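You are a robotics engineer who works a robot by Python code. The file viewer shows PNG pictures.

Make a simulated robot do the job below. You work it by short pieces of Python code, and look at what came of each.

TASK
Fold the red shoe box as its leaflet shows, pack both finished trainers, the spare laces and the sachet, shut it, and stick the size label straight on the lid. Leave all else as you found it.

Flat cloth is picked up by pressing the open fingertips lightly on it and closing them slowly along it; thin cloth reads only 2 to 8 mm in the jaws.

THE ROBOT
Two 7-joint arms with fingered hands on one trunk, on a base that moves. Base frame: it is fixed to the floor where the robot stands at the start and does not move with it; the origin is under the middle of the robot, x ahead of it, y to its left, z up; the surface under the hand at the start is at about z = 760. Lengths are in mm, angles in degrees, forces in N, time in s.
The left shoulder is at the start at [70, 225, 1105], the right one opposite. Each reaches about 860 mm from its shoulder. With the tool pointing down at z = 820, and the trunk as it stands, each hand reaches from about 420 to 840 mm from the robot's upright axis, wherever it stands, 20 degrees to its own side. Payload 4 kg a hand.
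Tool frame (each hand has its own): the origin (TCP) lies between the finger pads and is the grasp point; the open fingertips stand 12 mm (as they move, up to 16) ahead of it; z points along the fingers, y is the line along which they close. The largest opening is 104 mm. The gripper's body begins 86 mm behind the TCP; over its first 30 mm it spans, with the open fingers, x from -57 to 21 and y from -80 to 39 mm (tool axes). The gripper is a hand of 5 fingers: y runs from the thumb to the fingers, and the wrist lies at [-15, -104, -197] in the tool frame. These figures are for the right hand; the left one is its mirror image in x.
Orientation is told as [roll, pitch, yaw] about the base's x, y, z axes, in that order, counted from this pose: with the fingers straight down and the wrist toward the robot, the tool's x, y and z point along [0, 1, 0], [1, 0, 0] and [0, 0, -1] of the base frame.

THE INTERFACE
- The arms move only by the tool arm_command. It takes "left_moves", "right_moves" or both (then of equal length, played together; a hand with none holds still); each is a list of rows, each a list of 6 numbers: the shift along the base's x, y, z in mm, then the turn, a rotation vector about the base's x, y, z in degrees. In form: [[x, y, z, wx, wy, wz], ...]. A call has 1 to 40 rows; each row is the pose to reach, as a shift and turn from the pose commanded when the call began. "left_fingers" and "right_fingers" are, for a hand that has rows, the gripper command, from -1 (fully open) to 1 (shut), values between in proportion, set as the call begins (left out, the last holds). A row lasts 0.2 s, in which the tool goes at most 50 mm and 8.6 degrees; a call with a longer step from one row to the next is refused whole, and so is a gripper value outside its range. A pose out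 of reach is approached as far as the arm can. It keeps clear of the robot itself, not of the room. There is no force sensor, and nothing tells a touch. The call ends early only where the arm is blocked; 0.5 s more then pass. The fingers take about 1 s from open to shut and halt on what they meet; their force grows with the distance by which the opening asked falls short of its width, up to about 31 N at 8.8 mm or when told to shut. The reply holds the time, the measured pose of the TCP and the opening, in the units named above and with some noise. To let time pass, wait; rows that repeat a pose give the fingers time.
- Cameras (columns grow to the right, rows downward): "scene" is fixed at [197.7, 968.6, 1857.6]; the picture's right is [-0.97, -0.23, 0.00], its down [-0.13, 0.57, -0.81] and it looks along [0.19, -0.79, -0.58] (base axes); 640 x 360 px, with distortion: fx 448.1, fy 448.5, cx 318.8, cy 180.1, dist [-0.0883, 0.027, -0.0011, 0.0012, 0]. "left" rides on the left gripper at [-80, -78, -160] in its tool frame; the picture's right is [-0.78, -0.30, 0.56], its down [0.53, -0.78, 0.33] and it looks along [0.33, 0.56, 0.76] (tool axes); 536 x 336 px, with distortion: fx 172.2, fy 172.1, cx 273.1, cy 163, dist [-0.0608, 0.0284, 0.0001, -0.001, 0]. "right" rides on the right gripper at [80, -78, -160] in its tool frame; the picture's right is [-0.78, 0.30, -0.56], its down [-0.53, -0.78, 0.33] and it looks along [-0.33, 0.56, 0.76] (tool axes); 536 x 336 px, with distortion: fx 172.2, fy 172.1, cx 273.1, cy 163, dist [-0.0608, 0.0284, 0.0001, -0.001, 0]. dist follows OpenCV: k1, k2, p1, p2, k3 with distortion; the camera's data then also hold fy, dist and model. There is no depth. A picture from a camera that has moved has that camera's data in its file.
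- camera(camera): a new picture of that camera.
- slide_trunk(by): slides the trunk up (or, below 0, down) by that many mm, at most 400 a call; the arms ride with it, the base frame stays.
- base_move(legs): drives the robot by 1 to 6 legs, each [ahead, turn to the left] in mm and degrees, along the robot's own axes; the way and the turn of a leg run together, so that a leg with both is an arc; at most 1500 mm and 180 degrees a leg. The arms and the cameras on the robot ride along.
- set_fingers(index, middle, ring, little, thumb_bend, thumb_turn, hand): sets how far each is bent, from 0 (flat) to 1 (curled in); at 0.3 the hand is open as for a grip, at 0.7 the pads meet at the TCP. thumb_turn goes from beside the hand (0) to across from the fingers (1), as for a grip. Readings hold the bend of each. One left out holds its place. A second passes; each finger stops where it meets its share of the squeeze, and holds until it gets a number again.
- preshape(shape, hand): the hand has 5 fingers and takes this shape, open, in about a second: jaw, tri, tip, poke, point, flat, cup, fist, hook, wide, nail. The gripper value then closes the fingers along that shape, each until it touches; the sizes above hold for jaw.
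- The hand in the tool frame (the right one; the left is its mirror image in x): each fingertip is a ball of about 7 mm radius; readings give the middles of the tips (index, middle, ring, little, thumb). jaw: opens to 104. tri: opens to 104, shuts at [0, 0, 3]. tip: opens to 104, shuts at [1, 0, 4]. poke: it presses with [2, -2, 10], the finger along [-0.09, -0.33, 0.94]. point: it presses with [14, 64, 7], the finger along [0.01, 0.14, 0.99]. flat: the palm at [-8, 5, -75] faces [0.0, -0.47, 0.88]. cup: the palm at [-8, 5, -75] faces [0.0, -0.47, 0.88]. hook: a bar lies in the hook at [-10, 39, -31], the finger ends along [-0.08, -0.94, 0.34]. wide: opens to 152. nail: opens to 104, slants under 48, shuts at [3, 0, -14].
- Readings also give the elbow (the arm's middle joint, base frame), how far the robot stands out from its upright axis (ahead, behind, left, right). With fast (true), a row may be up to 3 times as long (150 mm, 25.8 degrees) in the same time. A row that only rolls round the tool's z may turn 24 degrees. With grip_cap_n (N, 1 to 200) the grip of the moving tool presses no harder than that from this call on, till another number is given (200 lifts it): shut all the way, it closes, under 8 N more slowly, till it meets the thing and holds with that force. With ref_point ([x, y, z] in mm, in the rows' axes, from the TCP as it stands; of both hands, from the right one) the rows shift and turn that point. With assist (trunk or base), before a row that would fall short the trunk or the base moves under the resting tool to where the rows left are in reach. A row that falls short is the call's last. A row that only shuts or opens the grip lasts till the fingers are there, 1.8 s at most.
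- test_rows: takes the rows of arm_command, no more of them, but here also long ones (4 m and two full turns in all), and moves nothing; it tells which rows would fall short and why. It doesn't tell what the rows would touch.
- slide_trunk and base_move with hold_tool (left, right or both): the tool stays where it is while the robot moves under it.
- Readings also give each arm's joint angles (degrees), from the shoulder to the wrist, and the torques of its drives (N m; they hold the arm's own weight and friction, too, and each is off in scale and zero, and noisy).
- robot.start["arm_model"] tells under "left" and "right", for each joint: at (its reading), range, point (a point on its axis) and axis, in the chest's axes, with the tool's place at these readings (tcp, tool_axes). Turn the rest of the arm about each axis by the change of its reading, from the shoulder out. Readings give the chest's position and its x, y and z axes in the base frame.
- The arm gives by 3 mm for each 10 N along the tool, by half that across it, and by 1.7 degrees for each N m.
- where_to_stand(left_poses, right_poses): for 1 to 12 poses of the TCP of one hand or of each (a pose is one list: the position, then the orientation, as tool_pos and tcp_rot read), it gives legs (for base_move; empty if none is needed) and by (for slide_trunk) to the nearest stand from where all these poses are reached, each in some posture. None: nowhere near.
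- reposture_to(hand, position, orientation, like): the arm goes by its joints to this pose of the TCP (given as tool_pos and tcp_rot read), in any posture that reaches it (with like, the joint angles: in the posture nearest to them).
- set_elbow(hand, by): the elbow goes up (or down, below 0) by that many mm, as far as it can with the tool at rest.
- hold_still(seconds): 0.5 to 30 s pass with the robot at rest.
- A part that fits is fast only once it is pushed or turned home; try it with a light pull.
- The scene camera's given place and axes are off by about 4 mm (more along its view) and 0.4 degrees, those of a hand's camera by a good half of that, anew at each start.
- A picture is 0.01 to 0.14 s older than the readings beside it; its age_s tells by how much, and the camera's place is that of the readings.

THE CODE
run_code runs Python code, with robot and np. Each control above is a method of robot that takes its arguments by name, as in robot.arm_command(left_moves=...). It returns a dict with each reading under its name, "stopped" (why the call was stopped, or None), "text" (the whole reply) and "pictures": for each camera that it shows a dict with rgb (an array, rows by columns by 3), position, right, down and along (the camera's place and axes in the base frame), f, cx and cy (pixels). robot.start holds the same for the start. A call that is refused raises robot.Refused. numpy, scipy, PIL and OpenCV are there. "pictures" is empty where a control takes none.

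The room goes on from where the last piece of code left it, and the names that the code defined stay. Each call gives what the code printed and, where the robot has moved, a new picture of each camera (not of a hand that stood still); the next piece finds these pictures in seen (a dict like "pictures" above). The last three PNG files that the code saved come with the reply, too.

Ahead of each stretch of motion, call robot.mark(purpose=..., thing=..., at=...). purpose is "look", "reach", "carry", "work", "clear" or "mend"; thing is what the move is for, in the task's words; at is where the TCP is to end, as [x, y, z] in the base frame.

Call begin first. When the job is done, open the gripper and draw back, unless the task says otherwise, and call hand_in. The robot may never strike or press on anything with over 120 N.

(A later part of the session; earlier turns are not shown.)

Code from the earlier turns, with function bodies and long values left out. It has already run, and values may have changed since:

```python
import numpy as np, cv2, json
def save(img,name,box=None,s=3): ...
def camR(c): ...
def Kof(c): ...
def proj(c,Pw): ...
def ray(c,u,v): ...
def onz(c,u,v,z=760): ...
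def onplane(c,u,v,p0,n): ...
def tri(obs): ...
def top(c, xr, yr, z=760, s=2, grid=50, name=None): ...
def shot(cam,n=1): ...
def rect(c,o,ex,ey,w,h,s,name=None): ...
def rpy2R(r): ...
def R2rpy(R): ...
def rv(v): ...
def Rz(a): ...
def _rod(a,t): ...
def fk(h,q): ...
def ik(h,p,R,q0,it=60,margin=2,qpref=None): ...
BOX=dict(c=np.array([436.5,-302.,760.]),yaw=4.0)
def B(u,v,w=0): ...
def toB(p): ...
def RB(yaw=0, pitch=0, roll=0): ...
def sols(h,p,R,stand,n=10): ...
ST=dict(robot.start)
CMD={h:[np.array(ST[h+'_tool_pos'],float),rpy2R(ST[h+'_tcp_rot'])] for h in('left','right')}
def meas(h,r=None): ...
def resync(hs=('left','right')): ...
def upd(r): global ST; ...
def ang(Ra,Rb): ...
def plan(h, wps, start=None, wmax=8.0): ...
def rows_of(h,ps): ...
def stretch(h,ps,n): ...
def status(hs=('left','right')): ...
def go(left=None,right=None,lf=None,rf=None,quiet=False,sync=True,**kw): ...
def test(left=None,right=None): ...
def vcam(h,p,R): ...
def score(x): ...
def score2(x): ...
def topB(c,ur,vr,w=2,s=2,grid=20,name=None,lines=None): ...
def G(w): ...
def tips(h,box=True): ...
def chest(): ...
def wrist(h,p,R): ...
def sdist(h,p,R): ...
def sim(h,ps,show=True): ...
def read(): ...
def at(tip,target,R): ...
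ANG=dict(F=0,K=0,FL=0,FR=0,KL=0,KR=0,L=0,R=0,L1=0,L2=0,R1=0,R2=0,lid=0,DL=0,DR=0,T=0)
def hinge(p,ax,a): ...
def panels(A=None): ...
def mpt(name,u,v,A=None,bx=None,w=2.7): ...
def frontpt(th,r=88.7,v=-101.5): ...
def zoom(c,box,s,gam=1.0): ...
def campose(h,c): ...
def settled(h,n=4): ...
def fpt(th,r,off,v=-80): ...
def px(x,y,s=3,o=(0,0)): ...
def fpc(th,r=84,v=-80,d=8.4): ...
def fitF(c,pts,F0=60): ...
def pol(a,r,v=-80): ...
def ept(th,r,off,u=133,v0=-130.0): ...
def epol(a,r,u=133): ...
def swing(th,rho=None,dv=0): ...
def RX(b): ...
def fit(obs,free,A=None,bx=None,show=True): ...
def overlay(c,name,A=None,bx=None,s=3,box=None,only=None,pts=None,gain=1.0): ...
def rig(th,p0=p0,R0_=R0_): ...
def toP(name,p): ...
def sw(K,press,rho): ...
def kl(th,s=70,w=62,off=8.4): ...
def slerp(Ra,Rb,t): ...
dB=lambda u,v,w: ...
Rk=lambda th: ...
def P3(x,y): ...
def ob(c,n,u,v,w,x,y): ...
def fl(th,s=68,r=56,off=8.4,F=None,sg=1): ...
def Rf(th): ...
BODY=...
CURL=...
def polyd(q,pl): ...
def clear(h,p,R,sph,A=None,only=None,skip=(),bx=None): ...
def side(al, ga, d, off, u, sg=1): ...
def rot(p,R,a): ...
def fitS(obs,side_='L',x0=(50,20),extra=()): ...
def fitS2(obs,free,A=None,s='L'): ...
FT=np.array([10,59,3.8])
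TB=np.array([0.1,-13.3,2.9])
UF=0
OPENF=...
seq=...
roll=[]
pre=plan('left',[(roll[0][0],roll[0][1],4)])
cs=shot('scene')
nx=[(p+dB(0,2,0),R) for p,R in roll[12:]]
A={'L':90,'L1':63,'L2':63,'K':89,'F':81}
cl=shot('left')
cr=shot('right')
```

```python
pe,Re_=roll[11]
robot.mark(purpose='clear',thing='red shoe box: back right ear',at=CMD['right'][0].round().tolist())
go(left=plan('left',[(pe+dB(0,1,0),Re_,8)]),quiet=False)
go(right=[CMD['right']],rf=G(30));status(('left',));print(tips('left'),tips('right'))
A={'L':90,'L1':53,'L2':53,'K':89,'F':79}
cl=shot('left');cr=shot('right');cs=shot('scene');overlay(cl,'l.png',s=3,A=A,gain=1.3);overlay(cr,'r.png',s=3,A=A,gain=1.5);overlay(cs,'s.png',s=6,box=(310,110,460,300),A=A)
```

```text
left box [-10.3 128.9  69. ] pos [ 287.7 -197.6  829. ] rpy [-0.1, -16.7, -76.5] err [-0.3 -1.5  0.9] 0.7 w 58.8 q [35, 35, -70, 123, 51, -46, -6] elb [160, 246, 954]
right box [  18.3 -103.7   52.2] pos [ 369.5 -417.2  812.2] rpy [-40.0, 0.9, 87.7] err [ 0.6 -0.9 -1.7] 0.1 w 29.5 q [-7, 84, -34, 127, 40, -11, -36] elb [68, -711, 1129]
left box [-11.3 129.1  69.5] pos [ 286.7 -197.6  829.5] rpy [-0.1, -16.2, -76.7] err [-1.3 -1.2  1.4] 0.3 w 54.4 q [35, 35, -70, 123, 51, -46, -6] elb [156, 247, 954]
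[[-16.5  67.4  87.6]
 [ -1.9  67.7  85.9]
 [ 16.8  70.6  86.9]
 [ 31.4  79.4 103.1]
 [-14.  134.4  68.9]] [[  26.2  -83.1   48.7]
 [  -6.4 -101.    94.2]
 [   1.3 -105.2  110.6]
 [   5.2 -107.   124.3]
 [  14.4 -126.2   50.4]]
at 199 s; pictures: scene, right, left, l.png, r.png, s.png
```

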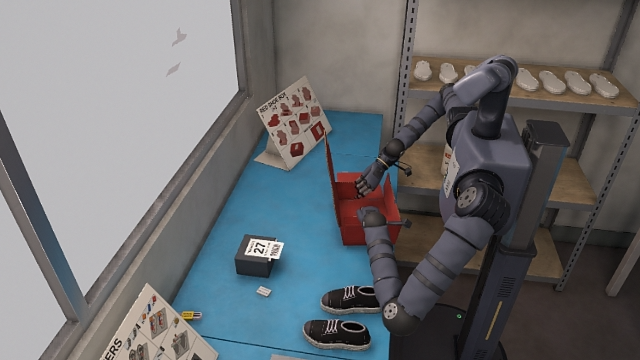

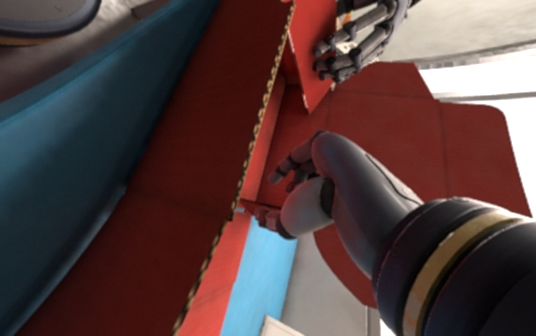

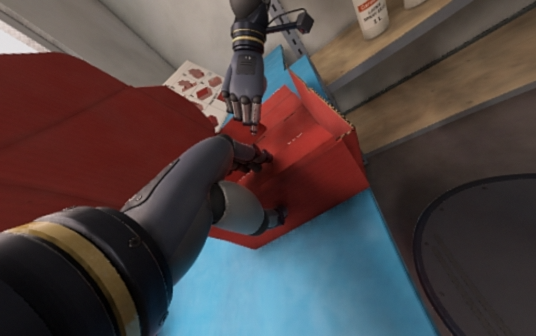

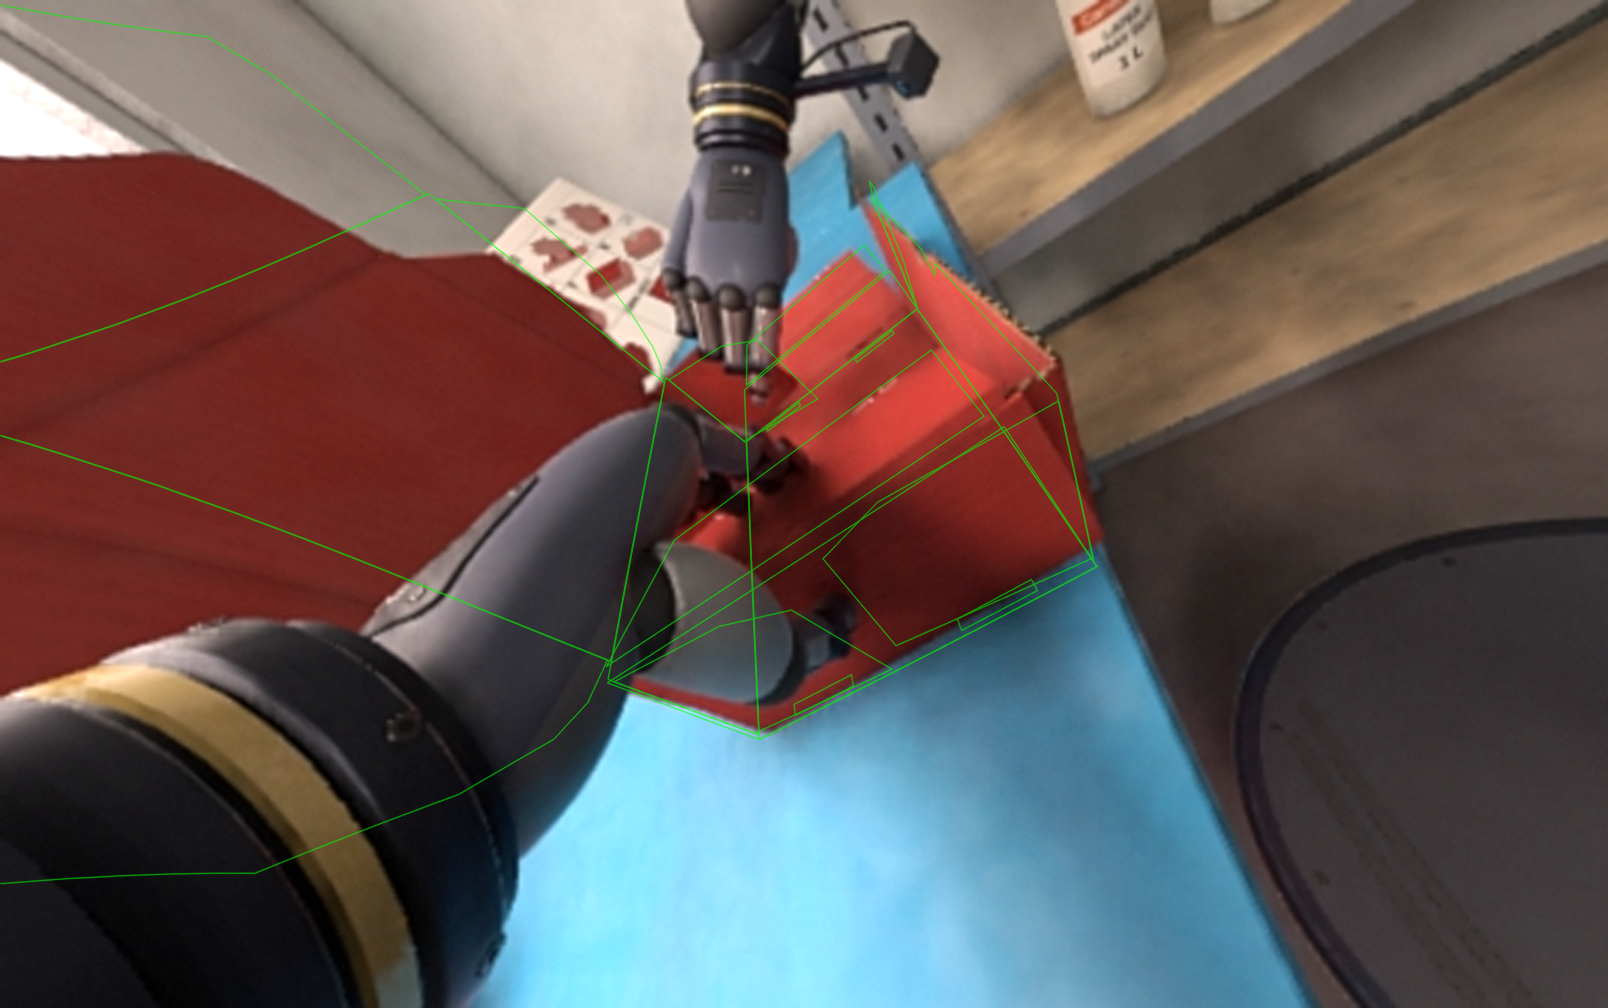

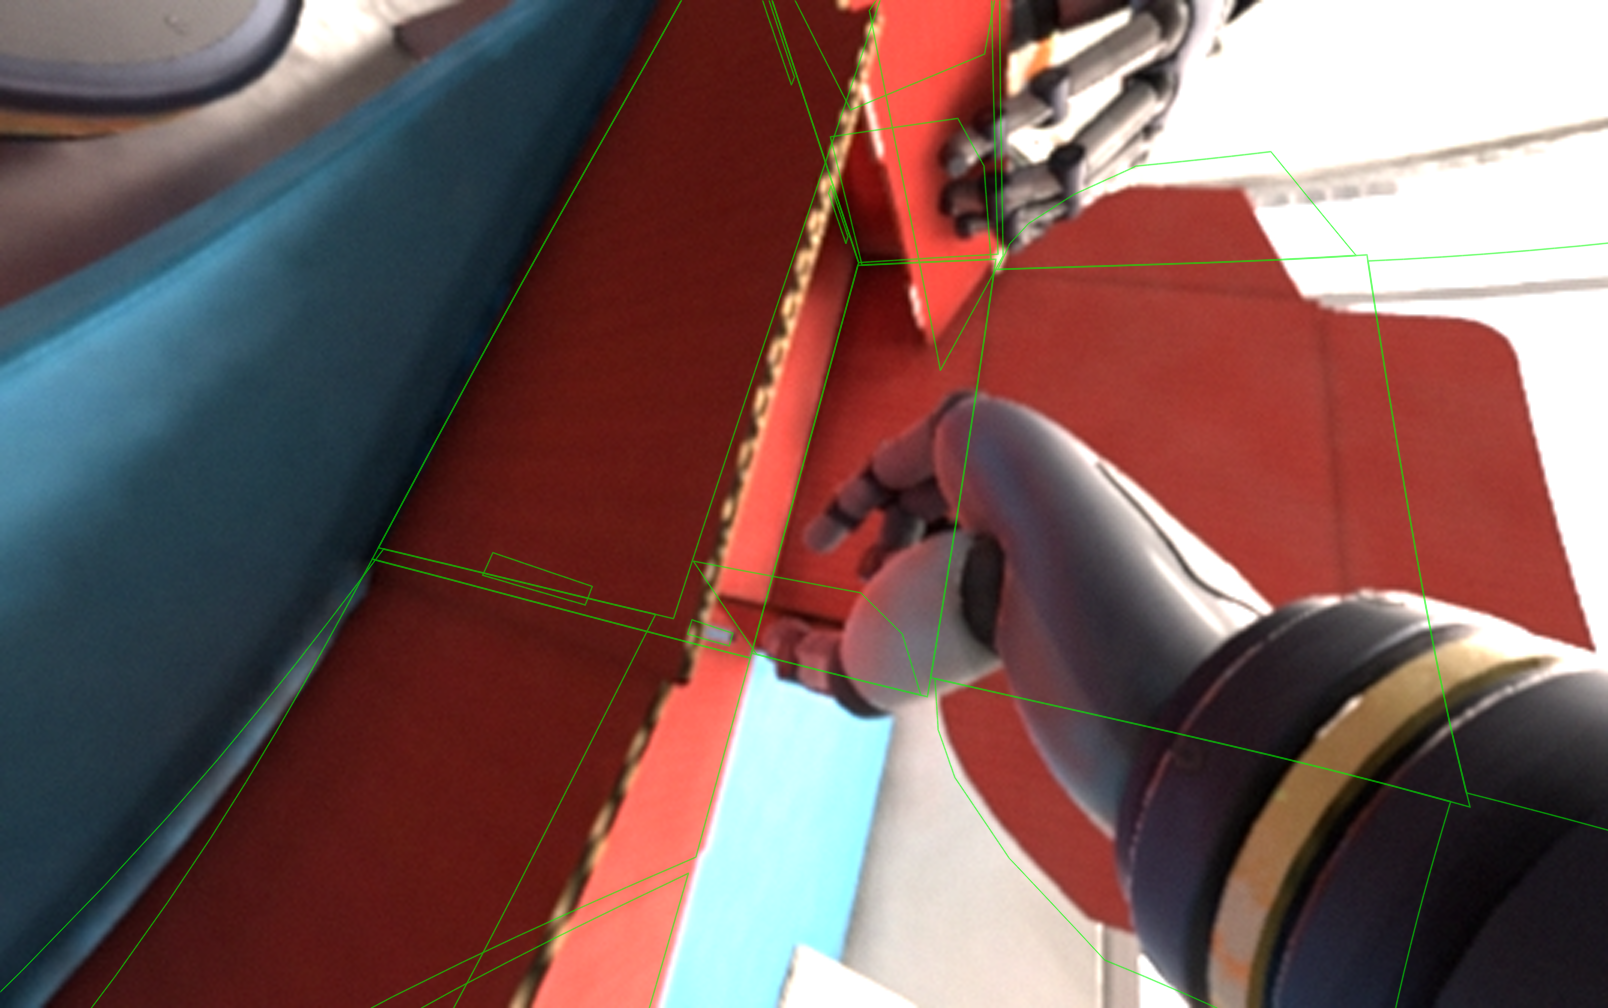

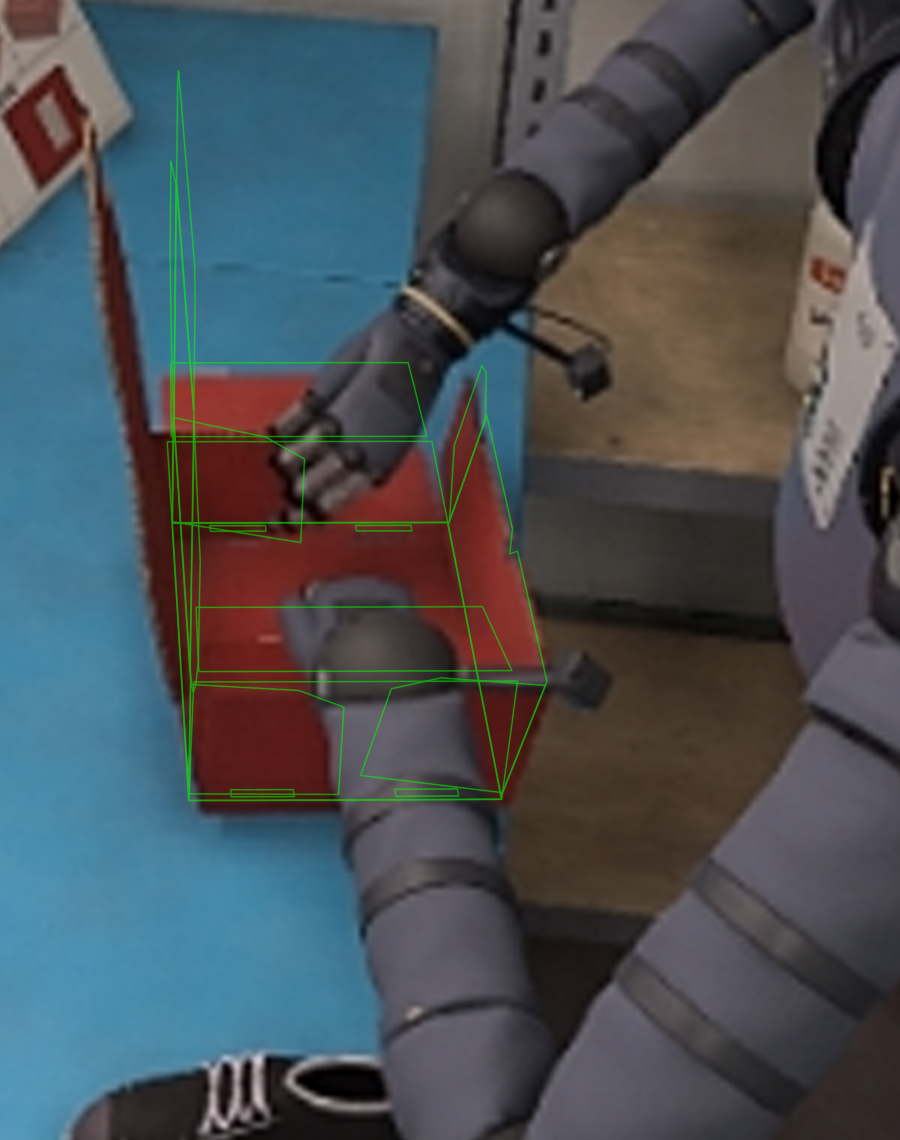

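```python
o=[ob(cl,'base',92,133,0,758,733),ob(cl,'base',-92,133,0,1101,541),ob(cl,'F',-183,130.5,1.4,1057,358),ob(cl,'L',-92,225,0,1006,401),ob(cl,'R2',-86,-322,1.4,853,251),ob(cl,'K',183,-130.5,1.4,657,386),ob(cl,'KR',97,-218,1.4,797,386),ob(cl,'DR',260,-204,1.4,495,254),ob(cl,'F',-172,0,1.4,931,272),
ob(cr,'base',92,-133,1.4,752,651),ob(cr,'base',-92,-133,0,374,580),ob(cr,'F',-183,-130.5,1.4,690,681),ob(cr,'K',183,130.5,1.4,999,262),ob(cr,'L2',86,322,1.4,930,341),ob(cr,'DL',328,204,1.4,1244,189),ob(cr,'R',92,-225,1.4,708,850),ob(cr,'KR',97,-218,1.4,720,594)]
A0={**ANG,'L':90,'L1':55,'L2':55,'K':80,'F':79,'KR':90}
A,bx=fit(o,['u','v','w','yaw','rx','ry','K','F','KR','lid','L','L2','R'],A=A0)
overlay(cl,'l.png',s=3,A=A,bx=bx,gain=1.3);overlay(cr,'r.png',s=3,A=A,bx=bx,gain=1.5)
for q in[(92,133),(-92,133),(92,-133),(-92,-133)]: print(q,(bx['c']+RX(bx)@np.array([*q,0.])).round(1))
```

```text
{'u': -1.4, 'v': -2.8, 'w': 6.0, 'yaw': 1.8, 'rx': -0.5, 'ry': -1.6, 'K': 82.0, 'F': 79.6, 'KR': 103.0, 'lid': -6.7, 'L': 89.6, 'L2': 63.3, 'R': -3.6} c [ 326.9 -323.6  766. ] yaw 15.2 res [ 0.2 -0.3  0.   2.2  3.1  2.2  5.  -0.5  2.   0.7 -3.4 -2.3  1.3 -2.4
 25.  12.9  0.6 -3.   5.5  3.6  2.5  3.6  1.7 -0.8  2.8 -0.6 -1.9  4.1
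  2.7  1.9  0.7  2.2  1.7 -0.1]
(92, 133) [ 380.7 -171.1  767.5]
(-92, 133) [ 203.3 -219.4  762.4]
(92, -133) [ 450.6 -427.7  769.7]
(-92, -133) [ 273.1 -476.1  764.6]
at 199 s; pictures: l.png, r.png
```

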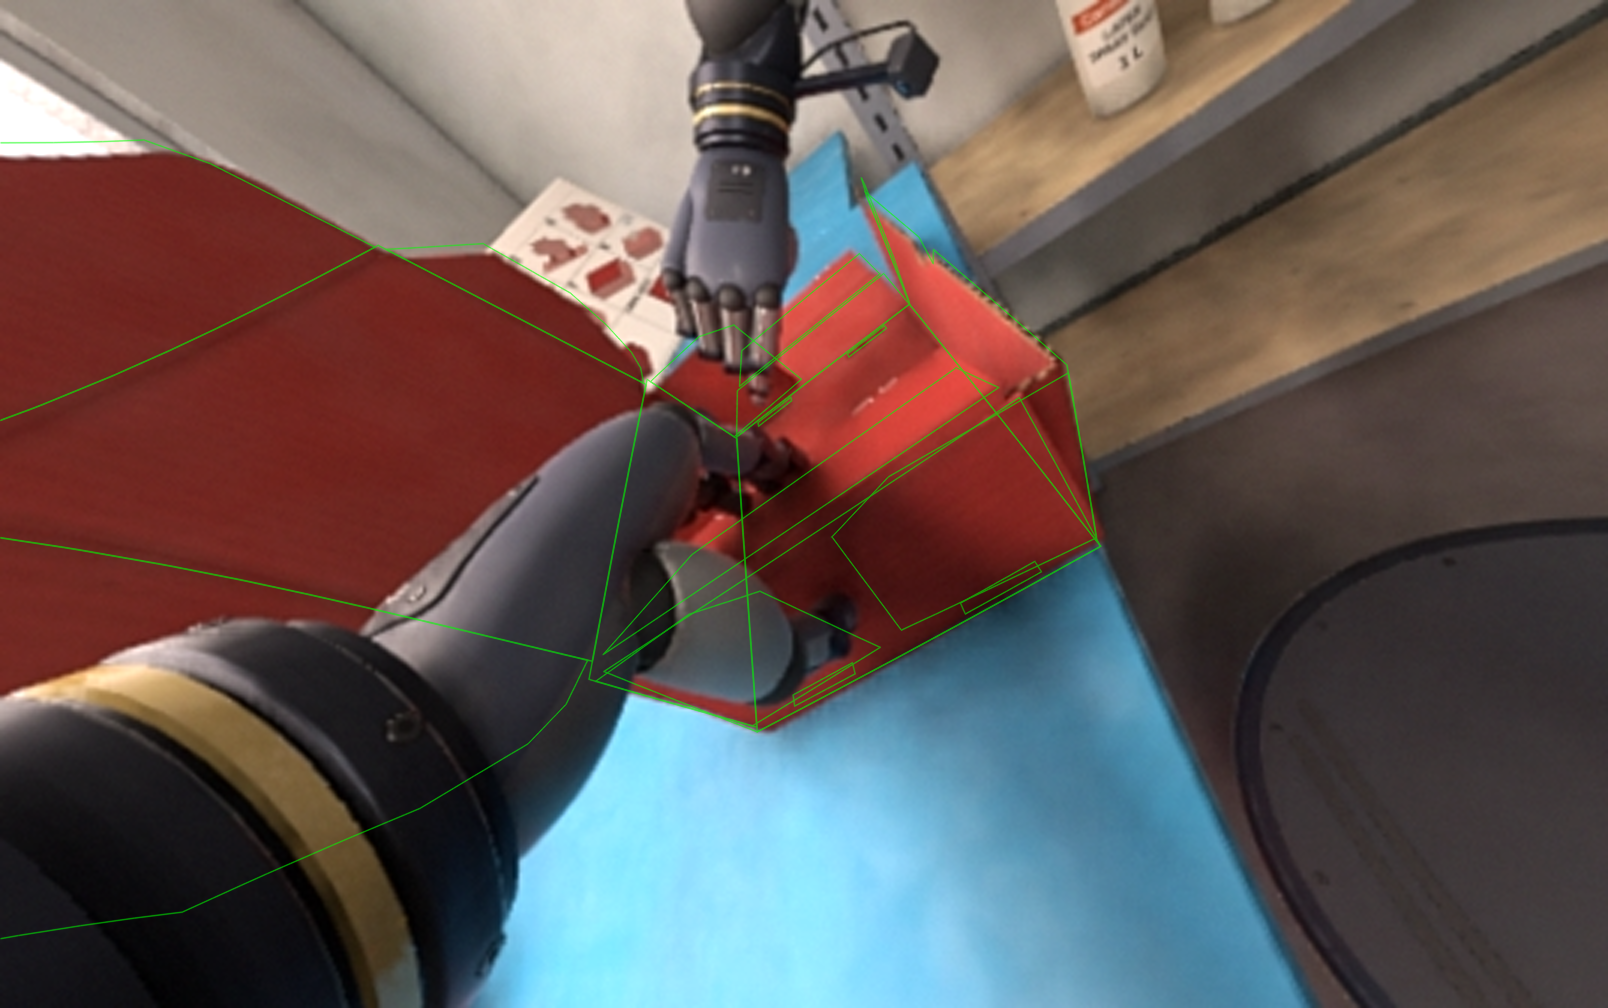

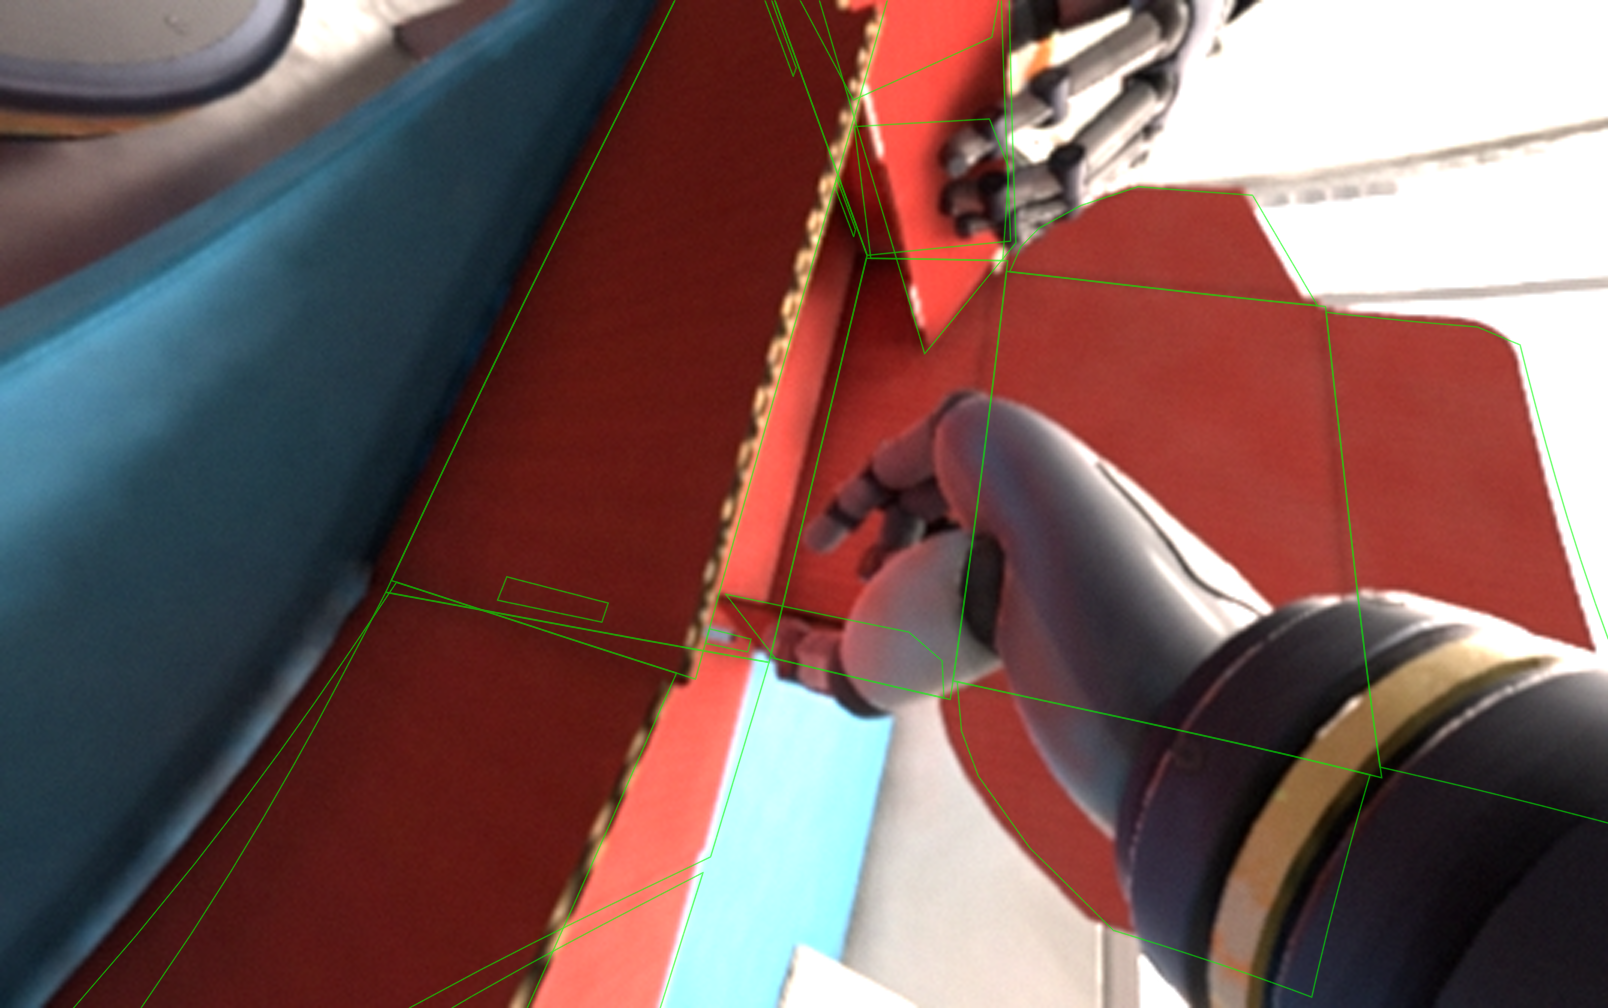

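```python
o[7]=ob(cl,'DR',328,-204,1.4,495,254)
A,bx=fit(o,['u','v','w','yaw','rx','ry','K','F','KR','lid','L','L2','R'],A=A0)
overlay(cl,'l.png',s=3,A=A,bx=bx,gain=1.3);overlay(cr,'r.png',s=3,A=A,bx=bx,gain=1.5)
for q in[(92,133),(-92,133),(92,-133),(-92,-133)]: print(q,(bx['c']+RX(bx)@np.array([*q,0.])).round(1))
Mk=panels(A)['KR'][0];p,R=meas('right')
for t in ST['right_fingertips'][0],ST['right_fingertips'][4]: print((np.linalg.inv(Mk)@np.r_[(p+R@np.array(t)-bx['c'])@RX(bx),1]).round(1))
```

```text
{'u': -1.8, 'v': -0.9, 'w': 3.1, 'yaw': 2.1, 'rx': 0.8, 'ry': 0.4, 'K': 80.8, 'F': 79.3, 'KR': 102.1, 'lid': -1.3, 'L': 87.2, 'L2': 62.3, 'R': 1.3} c [ 326.1 -321.9  763.1] yaw 15.5 res [ 2.2  1.4  0.7  1.3 -0.3  0.   2.9  0.4  0.3 -1.2 -1.7  1.7  2.1 -1.
  0.5 -0.4 -0.8 -2.5  0.8  0.9  1.4  0.6 -0.   0.1  0.7  1.1 -1.5  3.4
  2.5  2.3 -0.6 -0.5 -0.9 -0.7]
(92, 133) [ 379.2 -169.1  764.5]
(-92, 133) [ 201.9 -218.3  765.7]
(92, -133) [ 450.2 -425.4  760.5]
(-92, -133) [ 272.9 -474.6  761.7]
[ 126.3 -212.6   32.9    1. ]
[ 126.4 -217.   -11.6    1. ]
at 199 s; pictures: l.png, r.png
```

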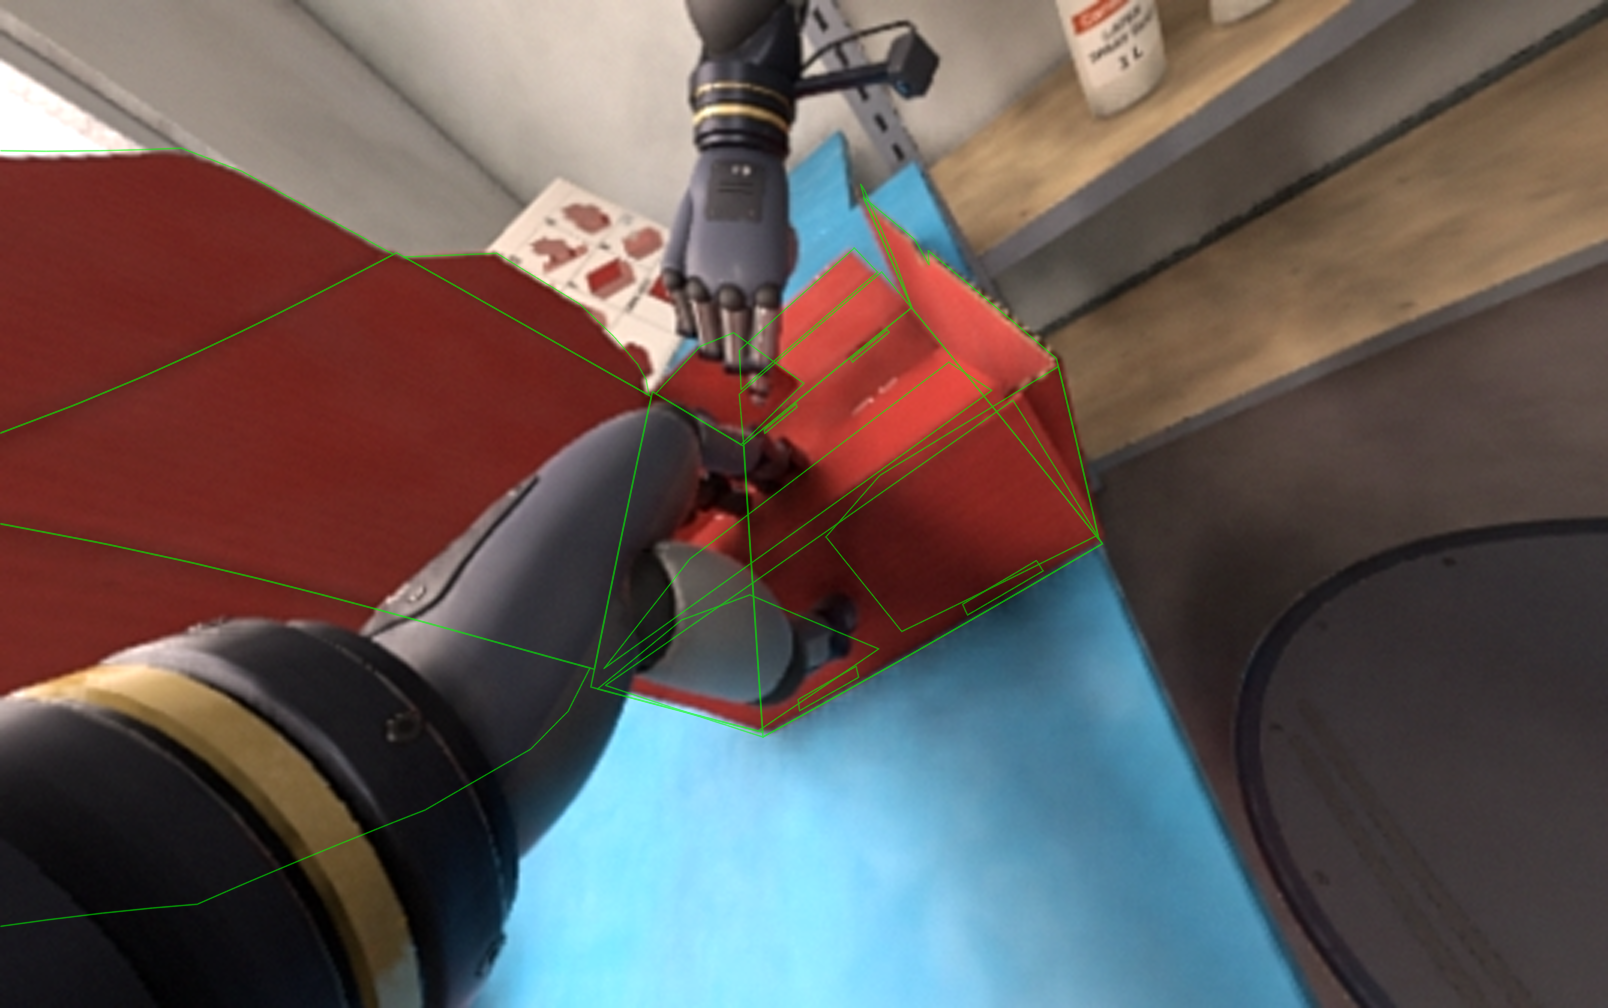

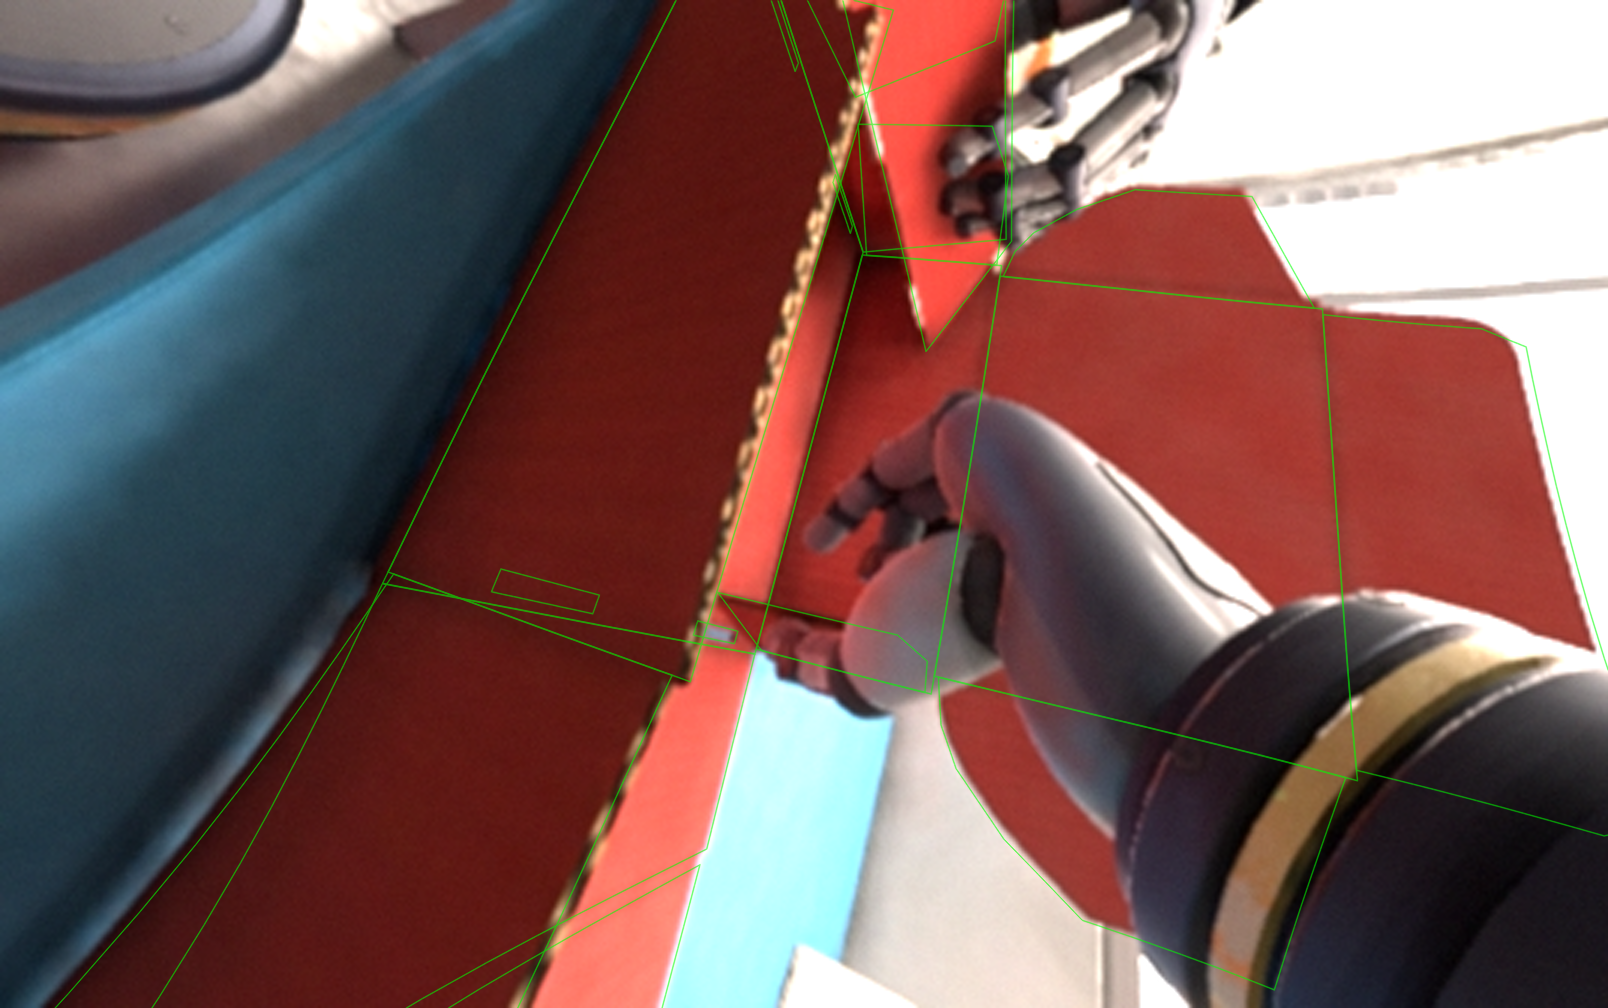

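```python
BOX.update(c=np.array([326.1,-321.9,760.]),yaw=15.5);ANG.update(K=80.8,F=79.3,KR=102,lid=-1,L=89,L1=55,L2=55)
IXO=np.array([-5.7,59,3.5])
I0=toB(CMD['left'][0]+CMD['left'][1]@IXO);print(I0.round(1),tips('left')[0],ST['stands out'],ST['chest position'])
I1=np.array([I0[0],I0[1],I0[2]-1])
def yawpath(I,y0,y1,p0,p1,r0,r1,n):
    out=[]
    for k in np.linspace(0,1,n+1)[1:]:
        R=RB(y0+(y1-y0)*k,p0+(p1-p0)*k,r0+(r1-r0)*k);out.append((at(IXO,B(*I),R),R))
    return out
for y1,p1,r1 in[(-30,6,12),(-33,6,12),(-33,10,14)]:
    yp=yawpath(I1,-92,y1,16,p1,0,r1,9);p,R=yp[-1]
    print(y1,p1,r1,[toB(p+R@np.array(t,float)).round().tolist() for t in[(10.5,59,4),(28,60,0),(43,57,-19),(0,-40,3),(0,-73,-2)]],wrist('left',p,R).round(),(p+R@np.array([-80,-78,-160.])).round())
    print(sim('left',yp,show=False)[-1]);r=test(left=yp)
```

```text
[-11.2  74.1  81. ] [-12.2  68.9  87.6] [423.0, 270.0, 470.0, 623.0] [-51.5, -167.8, 1179.2]
-30 6 12 [[-4.0, 88.0, 83.0], [5.0, 102.0, 91.0], [6.0, 114.0, 112.0], [-94.0, 128.0, 71.0], [-123.0, 144.0, 73.0]] [ 112. -228. 1022.] [ 122. -319.  969.]
(348, 0, [8, -3, -77, 122, -36, -108, 39], [58, 27, 855])
left hand would fall short: row 7, 8, 9 (row 7: the arm would meet the robot's body; short by 6.0 mm and 6.0 degrees; the last pose is in reach with the trunk moved by 100.0 mm; with assist the robot looks for a place from which the rows are in reach)
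left fingertips at the last pose, as now bent (base frame): [[292.0, -254.0, 840.0], [295.0, -233.0, 842.0], [303.0, -222.0, 852.0], [301.0, -211.0, 873.0], [225.0, -229.0, 835.0]]
-33 6 12 [[-3.0, 88.0, 83.0], [6.0, 101.0, 91.0], [8.0, 113.0, 112.0], [-91.0, 132.0, 71.0], [-119.0, 150.0, 73.0]] [ 114. -219. 1022.] [ 119. -310.  969.]
(340, 0, [9, -2, -77, 123, -34, -106, 37], [63, 38, 855])
left hand would fall short: row 7, 8, 9 (row 7: the arm would meet the robot's body; short by 4.0 mm and 3.0 degrees; the last pose is in reach with the trunk moved by 100.0 mm; with assist the robot looks for a place from which the rows are in reach)
left fingertips at the last pose, as now bent (base frame): [[292.0, -254.0, 840.0], [296.0, -233.0, 842.0], [304.0, -223.0, 852.0], [303.0, -211.0, 873.0], [226.0, -225.0, 835.0]]
-33 10 14 [[-3.0, 88.0, 83.0], [5.0, 101.0, 92.0], [5.0, 113.0, 113.0], [-90.0, 132.0, 65.0], [-119.0, 149.0, 64.0]] [ 100. -222. 1008.] [ 110. -312.  955.]
(345, 0, [5, -1, -78, 122, -42, -101, 36], [36, 38, 851])
left hand would fall short: row 7, 8, 9 (row 7: the arm would meet the robot's body; short by 8.0 mm and 8.0 degrees; the last pose is in reach with the trunk moved by 50.0 mm; with assist the robot looks for a place from which the rows are in reach)
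left fingertips at the last pose, as now bent (base frame): [[292.0, -254.0, 840.0], [295.0, -233.0, 843.0], [303.0, -223.0, 853.0], [301.0, -211.0, 874.0], [227.0, -225.0, 830.0]]
at 199 s; pictures: scene
```

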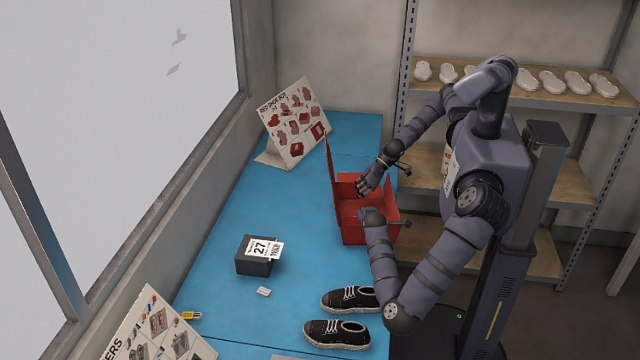

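```python
bT=dict(bx)
def earpt(name,r,s,A,b):
    sg=1 if name[1]=='L' else -1;u=(92+r)*(1 if name[0]=='K' else -1)
    return b['c']+RX(b)@(panels(A)[name][0]@np.array([u,sg*(130.5+s),1.4,1]))[:3]
PT0=np.array([0.3,2.1,2.8]);Rr=Rz(3)@CMD['right'][1]
g=earpt('KR',51,72,A,bT);print(toB(g).round(1),toB(CMD['right'][0]+CMD['right'][1]@PT0).round(1))
pg=at(PT0,g,Rr)
robot.mark(purpose='reach',thing='red shoe box: back right ear',at=pg.round().tolist())
go(right=plan('right',[(pg,Rr,11)]),quiet=True)
go(right=[(pg,Rr)],rf=1);status();print(tips('right'),np.round(ST['right_fingertips'],1))
cl=shot('left');cr=shot('right');overlay(cl,'l.png',s=3,A=A,bx=bT,gain=1.3);overlay(cr,'r.png',s=3,A=A,bx=bT,gain=1.5)
```

```text
[  31.  -116.3   64.2] [  17.9 -101.1   51.6]
right box [  28.1 -115.6   66.2] pos [ 384.1 -425.8  826.2] rpy [-40.1, 0.7, 90.8] err [-0.8  2.3 -0.3] 0.2 w 0.0 q [8, 86, -47, 124, 76, -10, -70] elb [79, -710, 1143]
left box [ -3.4 129.9  70.4] pos [ 288.1 -197.6  830.4] rpy [0.0, -16.2, -76.5] err [ 0.  -1.6  2.3] 0.2 w 54.2 q [35, 35, -70, 123, 51, -46, -6] elb [156, 247, 954]
right box [  28.1 -115.6   66.2] pos [ 384.1 -425.8  826.2] rpy [-40.1, 0.7, 90.8] err [-0.8  2.3 -0.3] 0.2 w 0.0 q [8, 86, -47, 124, 76, -10, -70] elb [79, -710, 1143]
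[[  28.7 -115.    63. ]
 [   0.7 -111.5  113.1]
 [   6.3 -116.3  129.7]
 [  10.3 -118.6  141.9]
 [  27.2 -126.4   64. ]] [[  1.8   0.8   2.7]
 [ -9.1  -3.5 -53.6]
 [-24.8  -7.  -62. ]
 [-36.1  -8.3 -68.4]
 [  0.1 -10.6   2.9]]
at 202 s; pictures: scene, right, l.png, r.png
```

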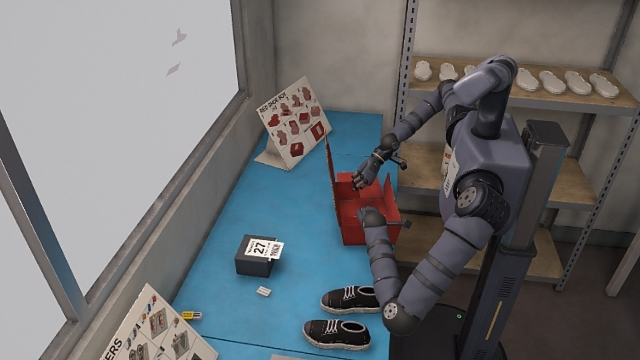

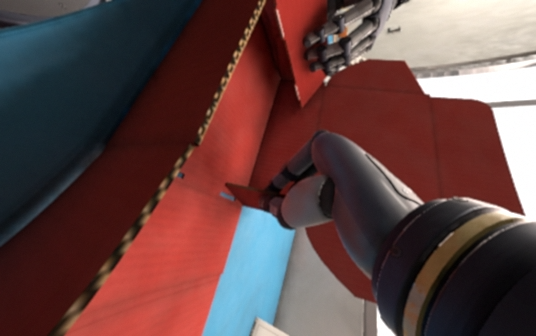

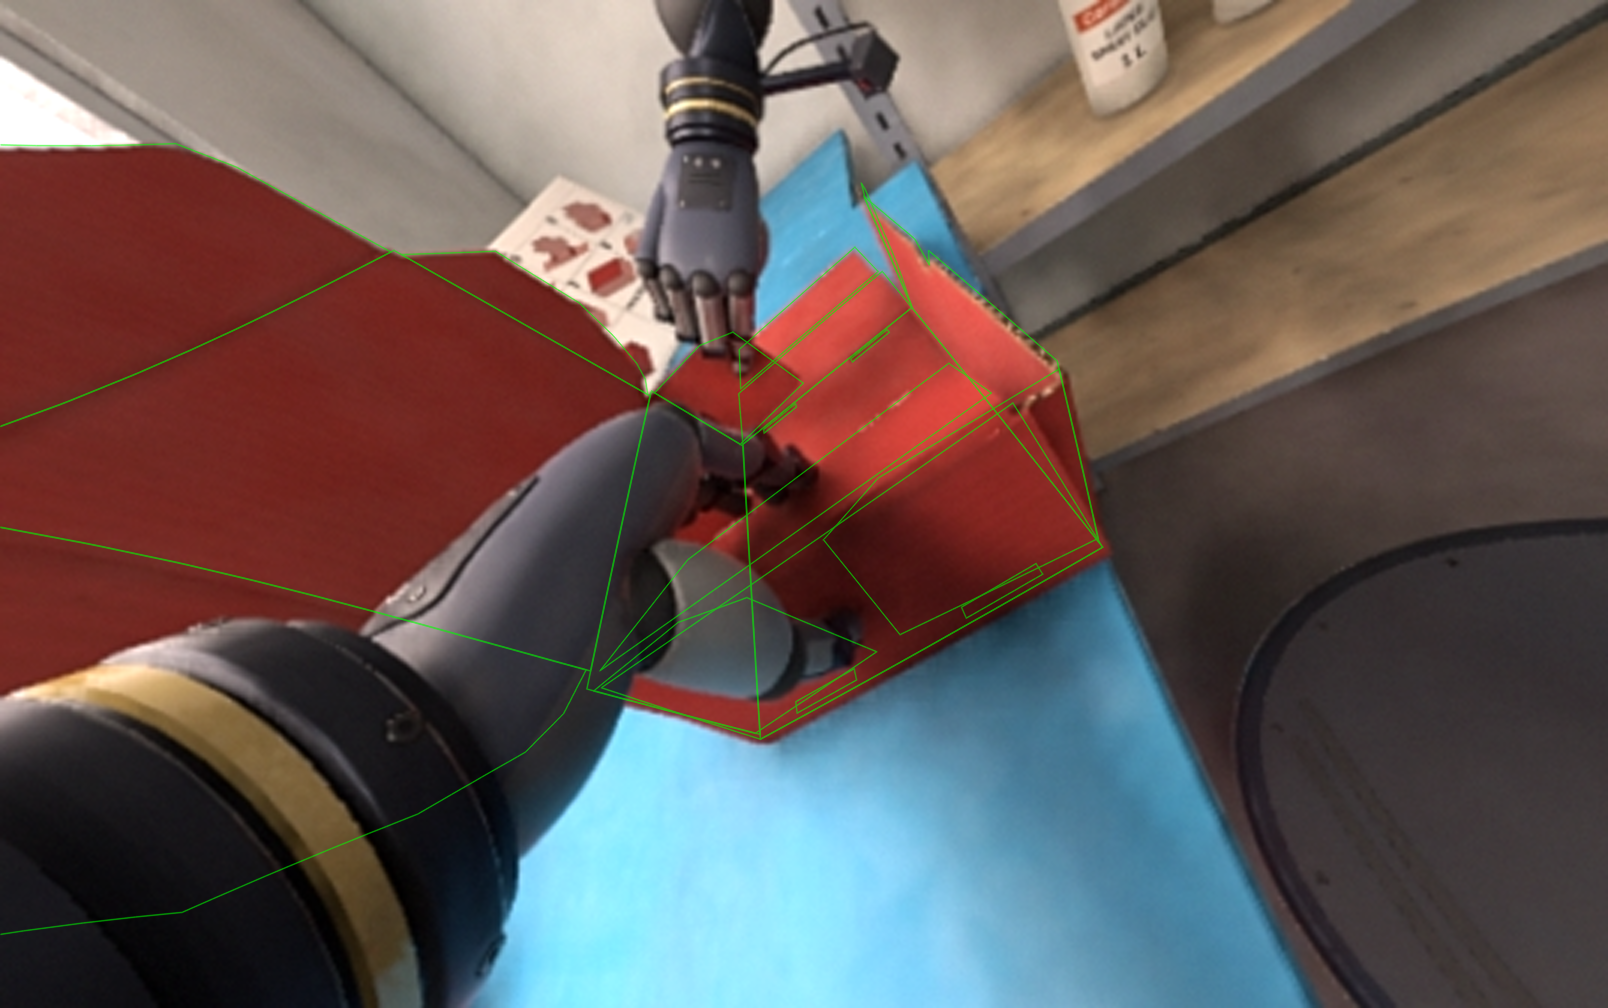

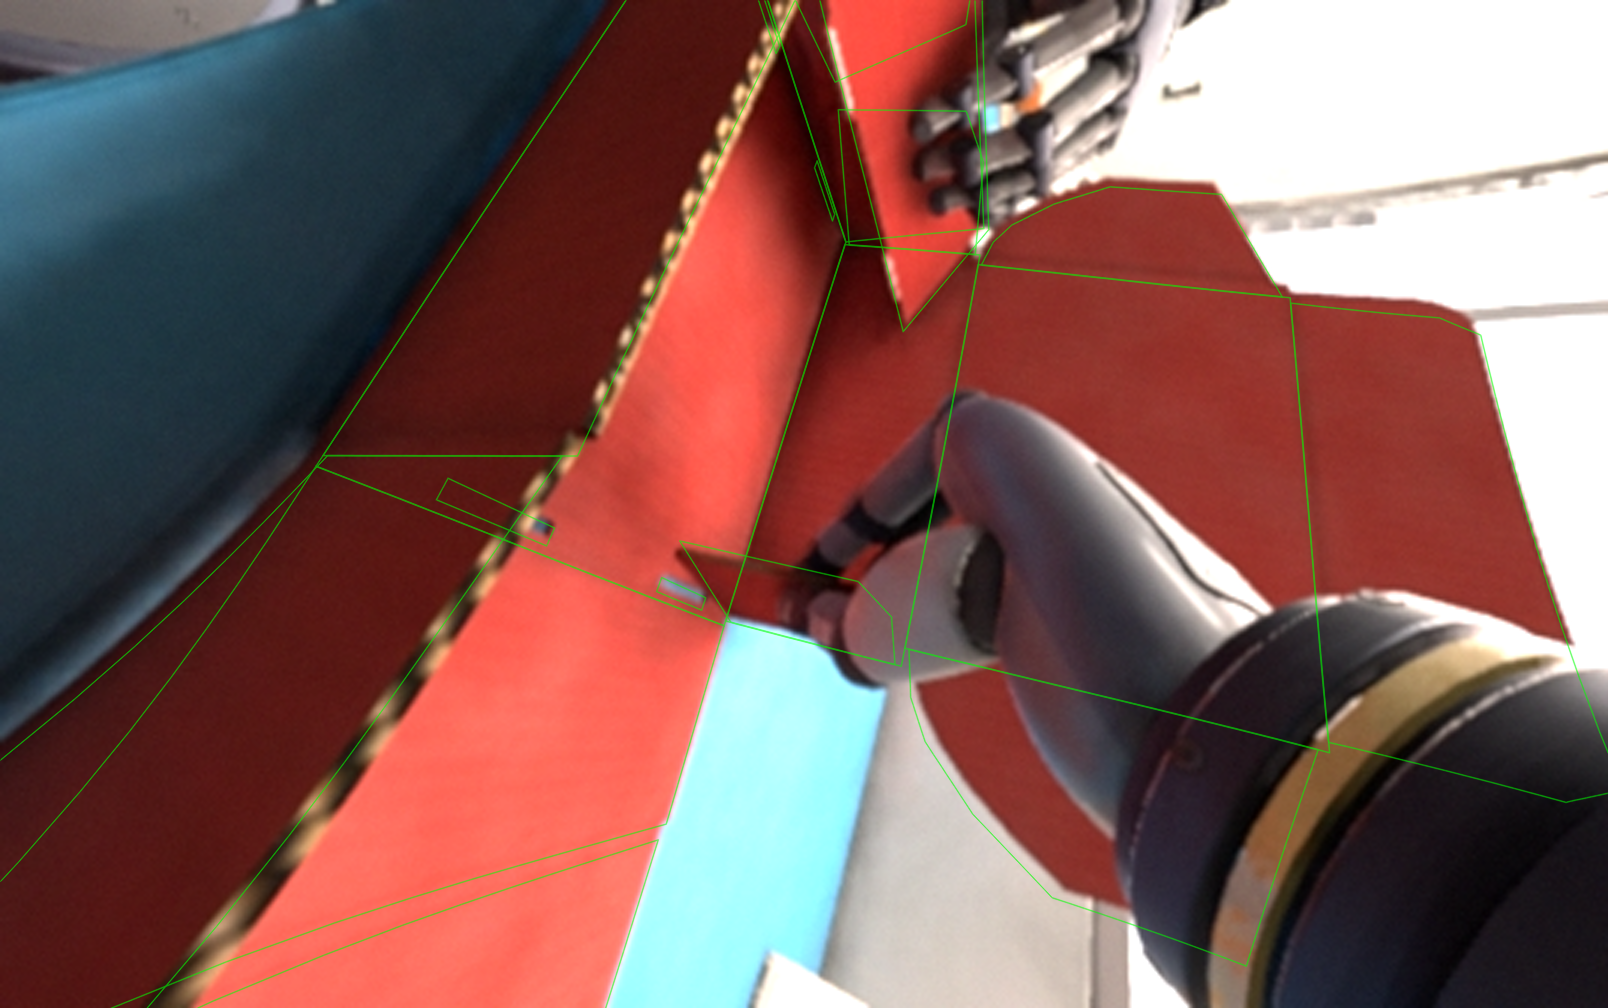

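```python
print(BOX, ANG)
status()
```

```text
{'c': array([ 326.1, -321.9,  760. ]), 'yaw': 15.5} {'F': 79.3, 'K': 80.8, 'FL': 87, 'FR': -9, 'KL': 87, 'KR': 102, 'L': 89, 'R': 0, 'L1': 55, 'L2': 55, 'R1': 0, 'R2': 0, 'lid': -1, 'DL': 0, 'DR': 0, 'T': 0}
left box [ -3.4 129.9  70.4] pos [ 288.1 -197.6  830.4] rpy [0.0, -16.2, -76.5] err [ 0.  -1.6  2.3] 0.2 w 54.2 q [35, 35, -70, 123, 51, -46, -6] elb [156, 247, 954]
right box [  28.1 -115.6   66.2] pos [ 384.1 -425.8  826.2] rpy [-40.1, 0.7, 90.8] err [-0.8  2.3 -0.3] 0.2 w 0.0 q [8, 86, -47, 124, 76, -10, -70] elb [79, -710, 1143]
at 202 s; pictures: none, as the robot has not moved
```

```python
print(BODY,CURL,OPENF)
cS=shot('scene',4);cL=shot('left',4);cR=shot('right',4)
save(cS['rgb'],'/tmp/s.png',None,2);save(cL['rgb'],'/tmp/l.png',None,3);save(cR['rgb'],'/tmp/r.png',None,3)
```

```text
{'k1': (12, 25, -85, 12), 'k2': (-7, 27, -88, 12), 'k3': (-27, 25, -92, 12), 'k4': (-46, 18, -98, 12), 'h1': (0, -15, -115, 24), 'h2': (-35, -15, -118, 24), 'h3': (-15, -60, -152, 40), 'wr': (-15, -104, -197, 45), 'tb': (3, -50, -100, 22), 'tm': (2, -55, -60, 16), 'cam': (80, -78, -160, 24)} {'p1': (8, 32, -38, 9), 'p2': (-9, 32, -38, 9), 'p3': (-26, 30, -44, 9), 'p4': (-42, 24, -55, 9), 'd1': (5, 10, -32, 8), 'd2': (-9, 10, -32, 8), 'd3': (-25, 8, -38, 8), 'd4': (-38, 5, -48, 8), 't1': (3, -3, -47, 7), 't2': (-9, -3, -47, 7)} {'f1': (9, 57, -18, 8), 'f2': (-10, 58, -18, 8), 'f3': (-28, 58, -22, 8), 'q1': (10, 52, -42, 9), 'q2': (-9, 53, -44, 9), 'q3': (-27, 52, -48, 9), 'f4': (-43, 57, -19, 7), 't1': (0, -20, -22, 9)}
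at 202 s; pictures: s.png, l.png, r.png
```

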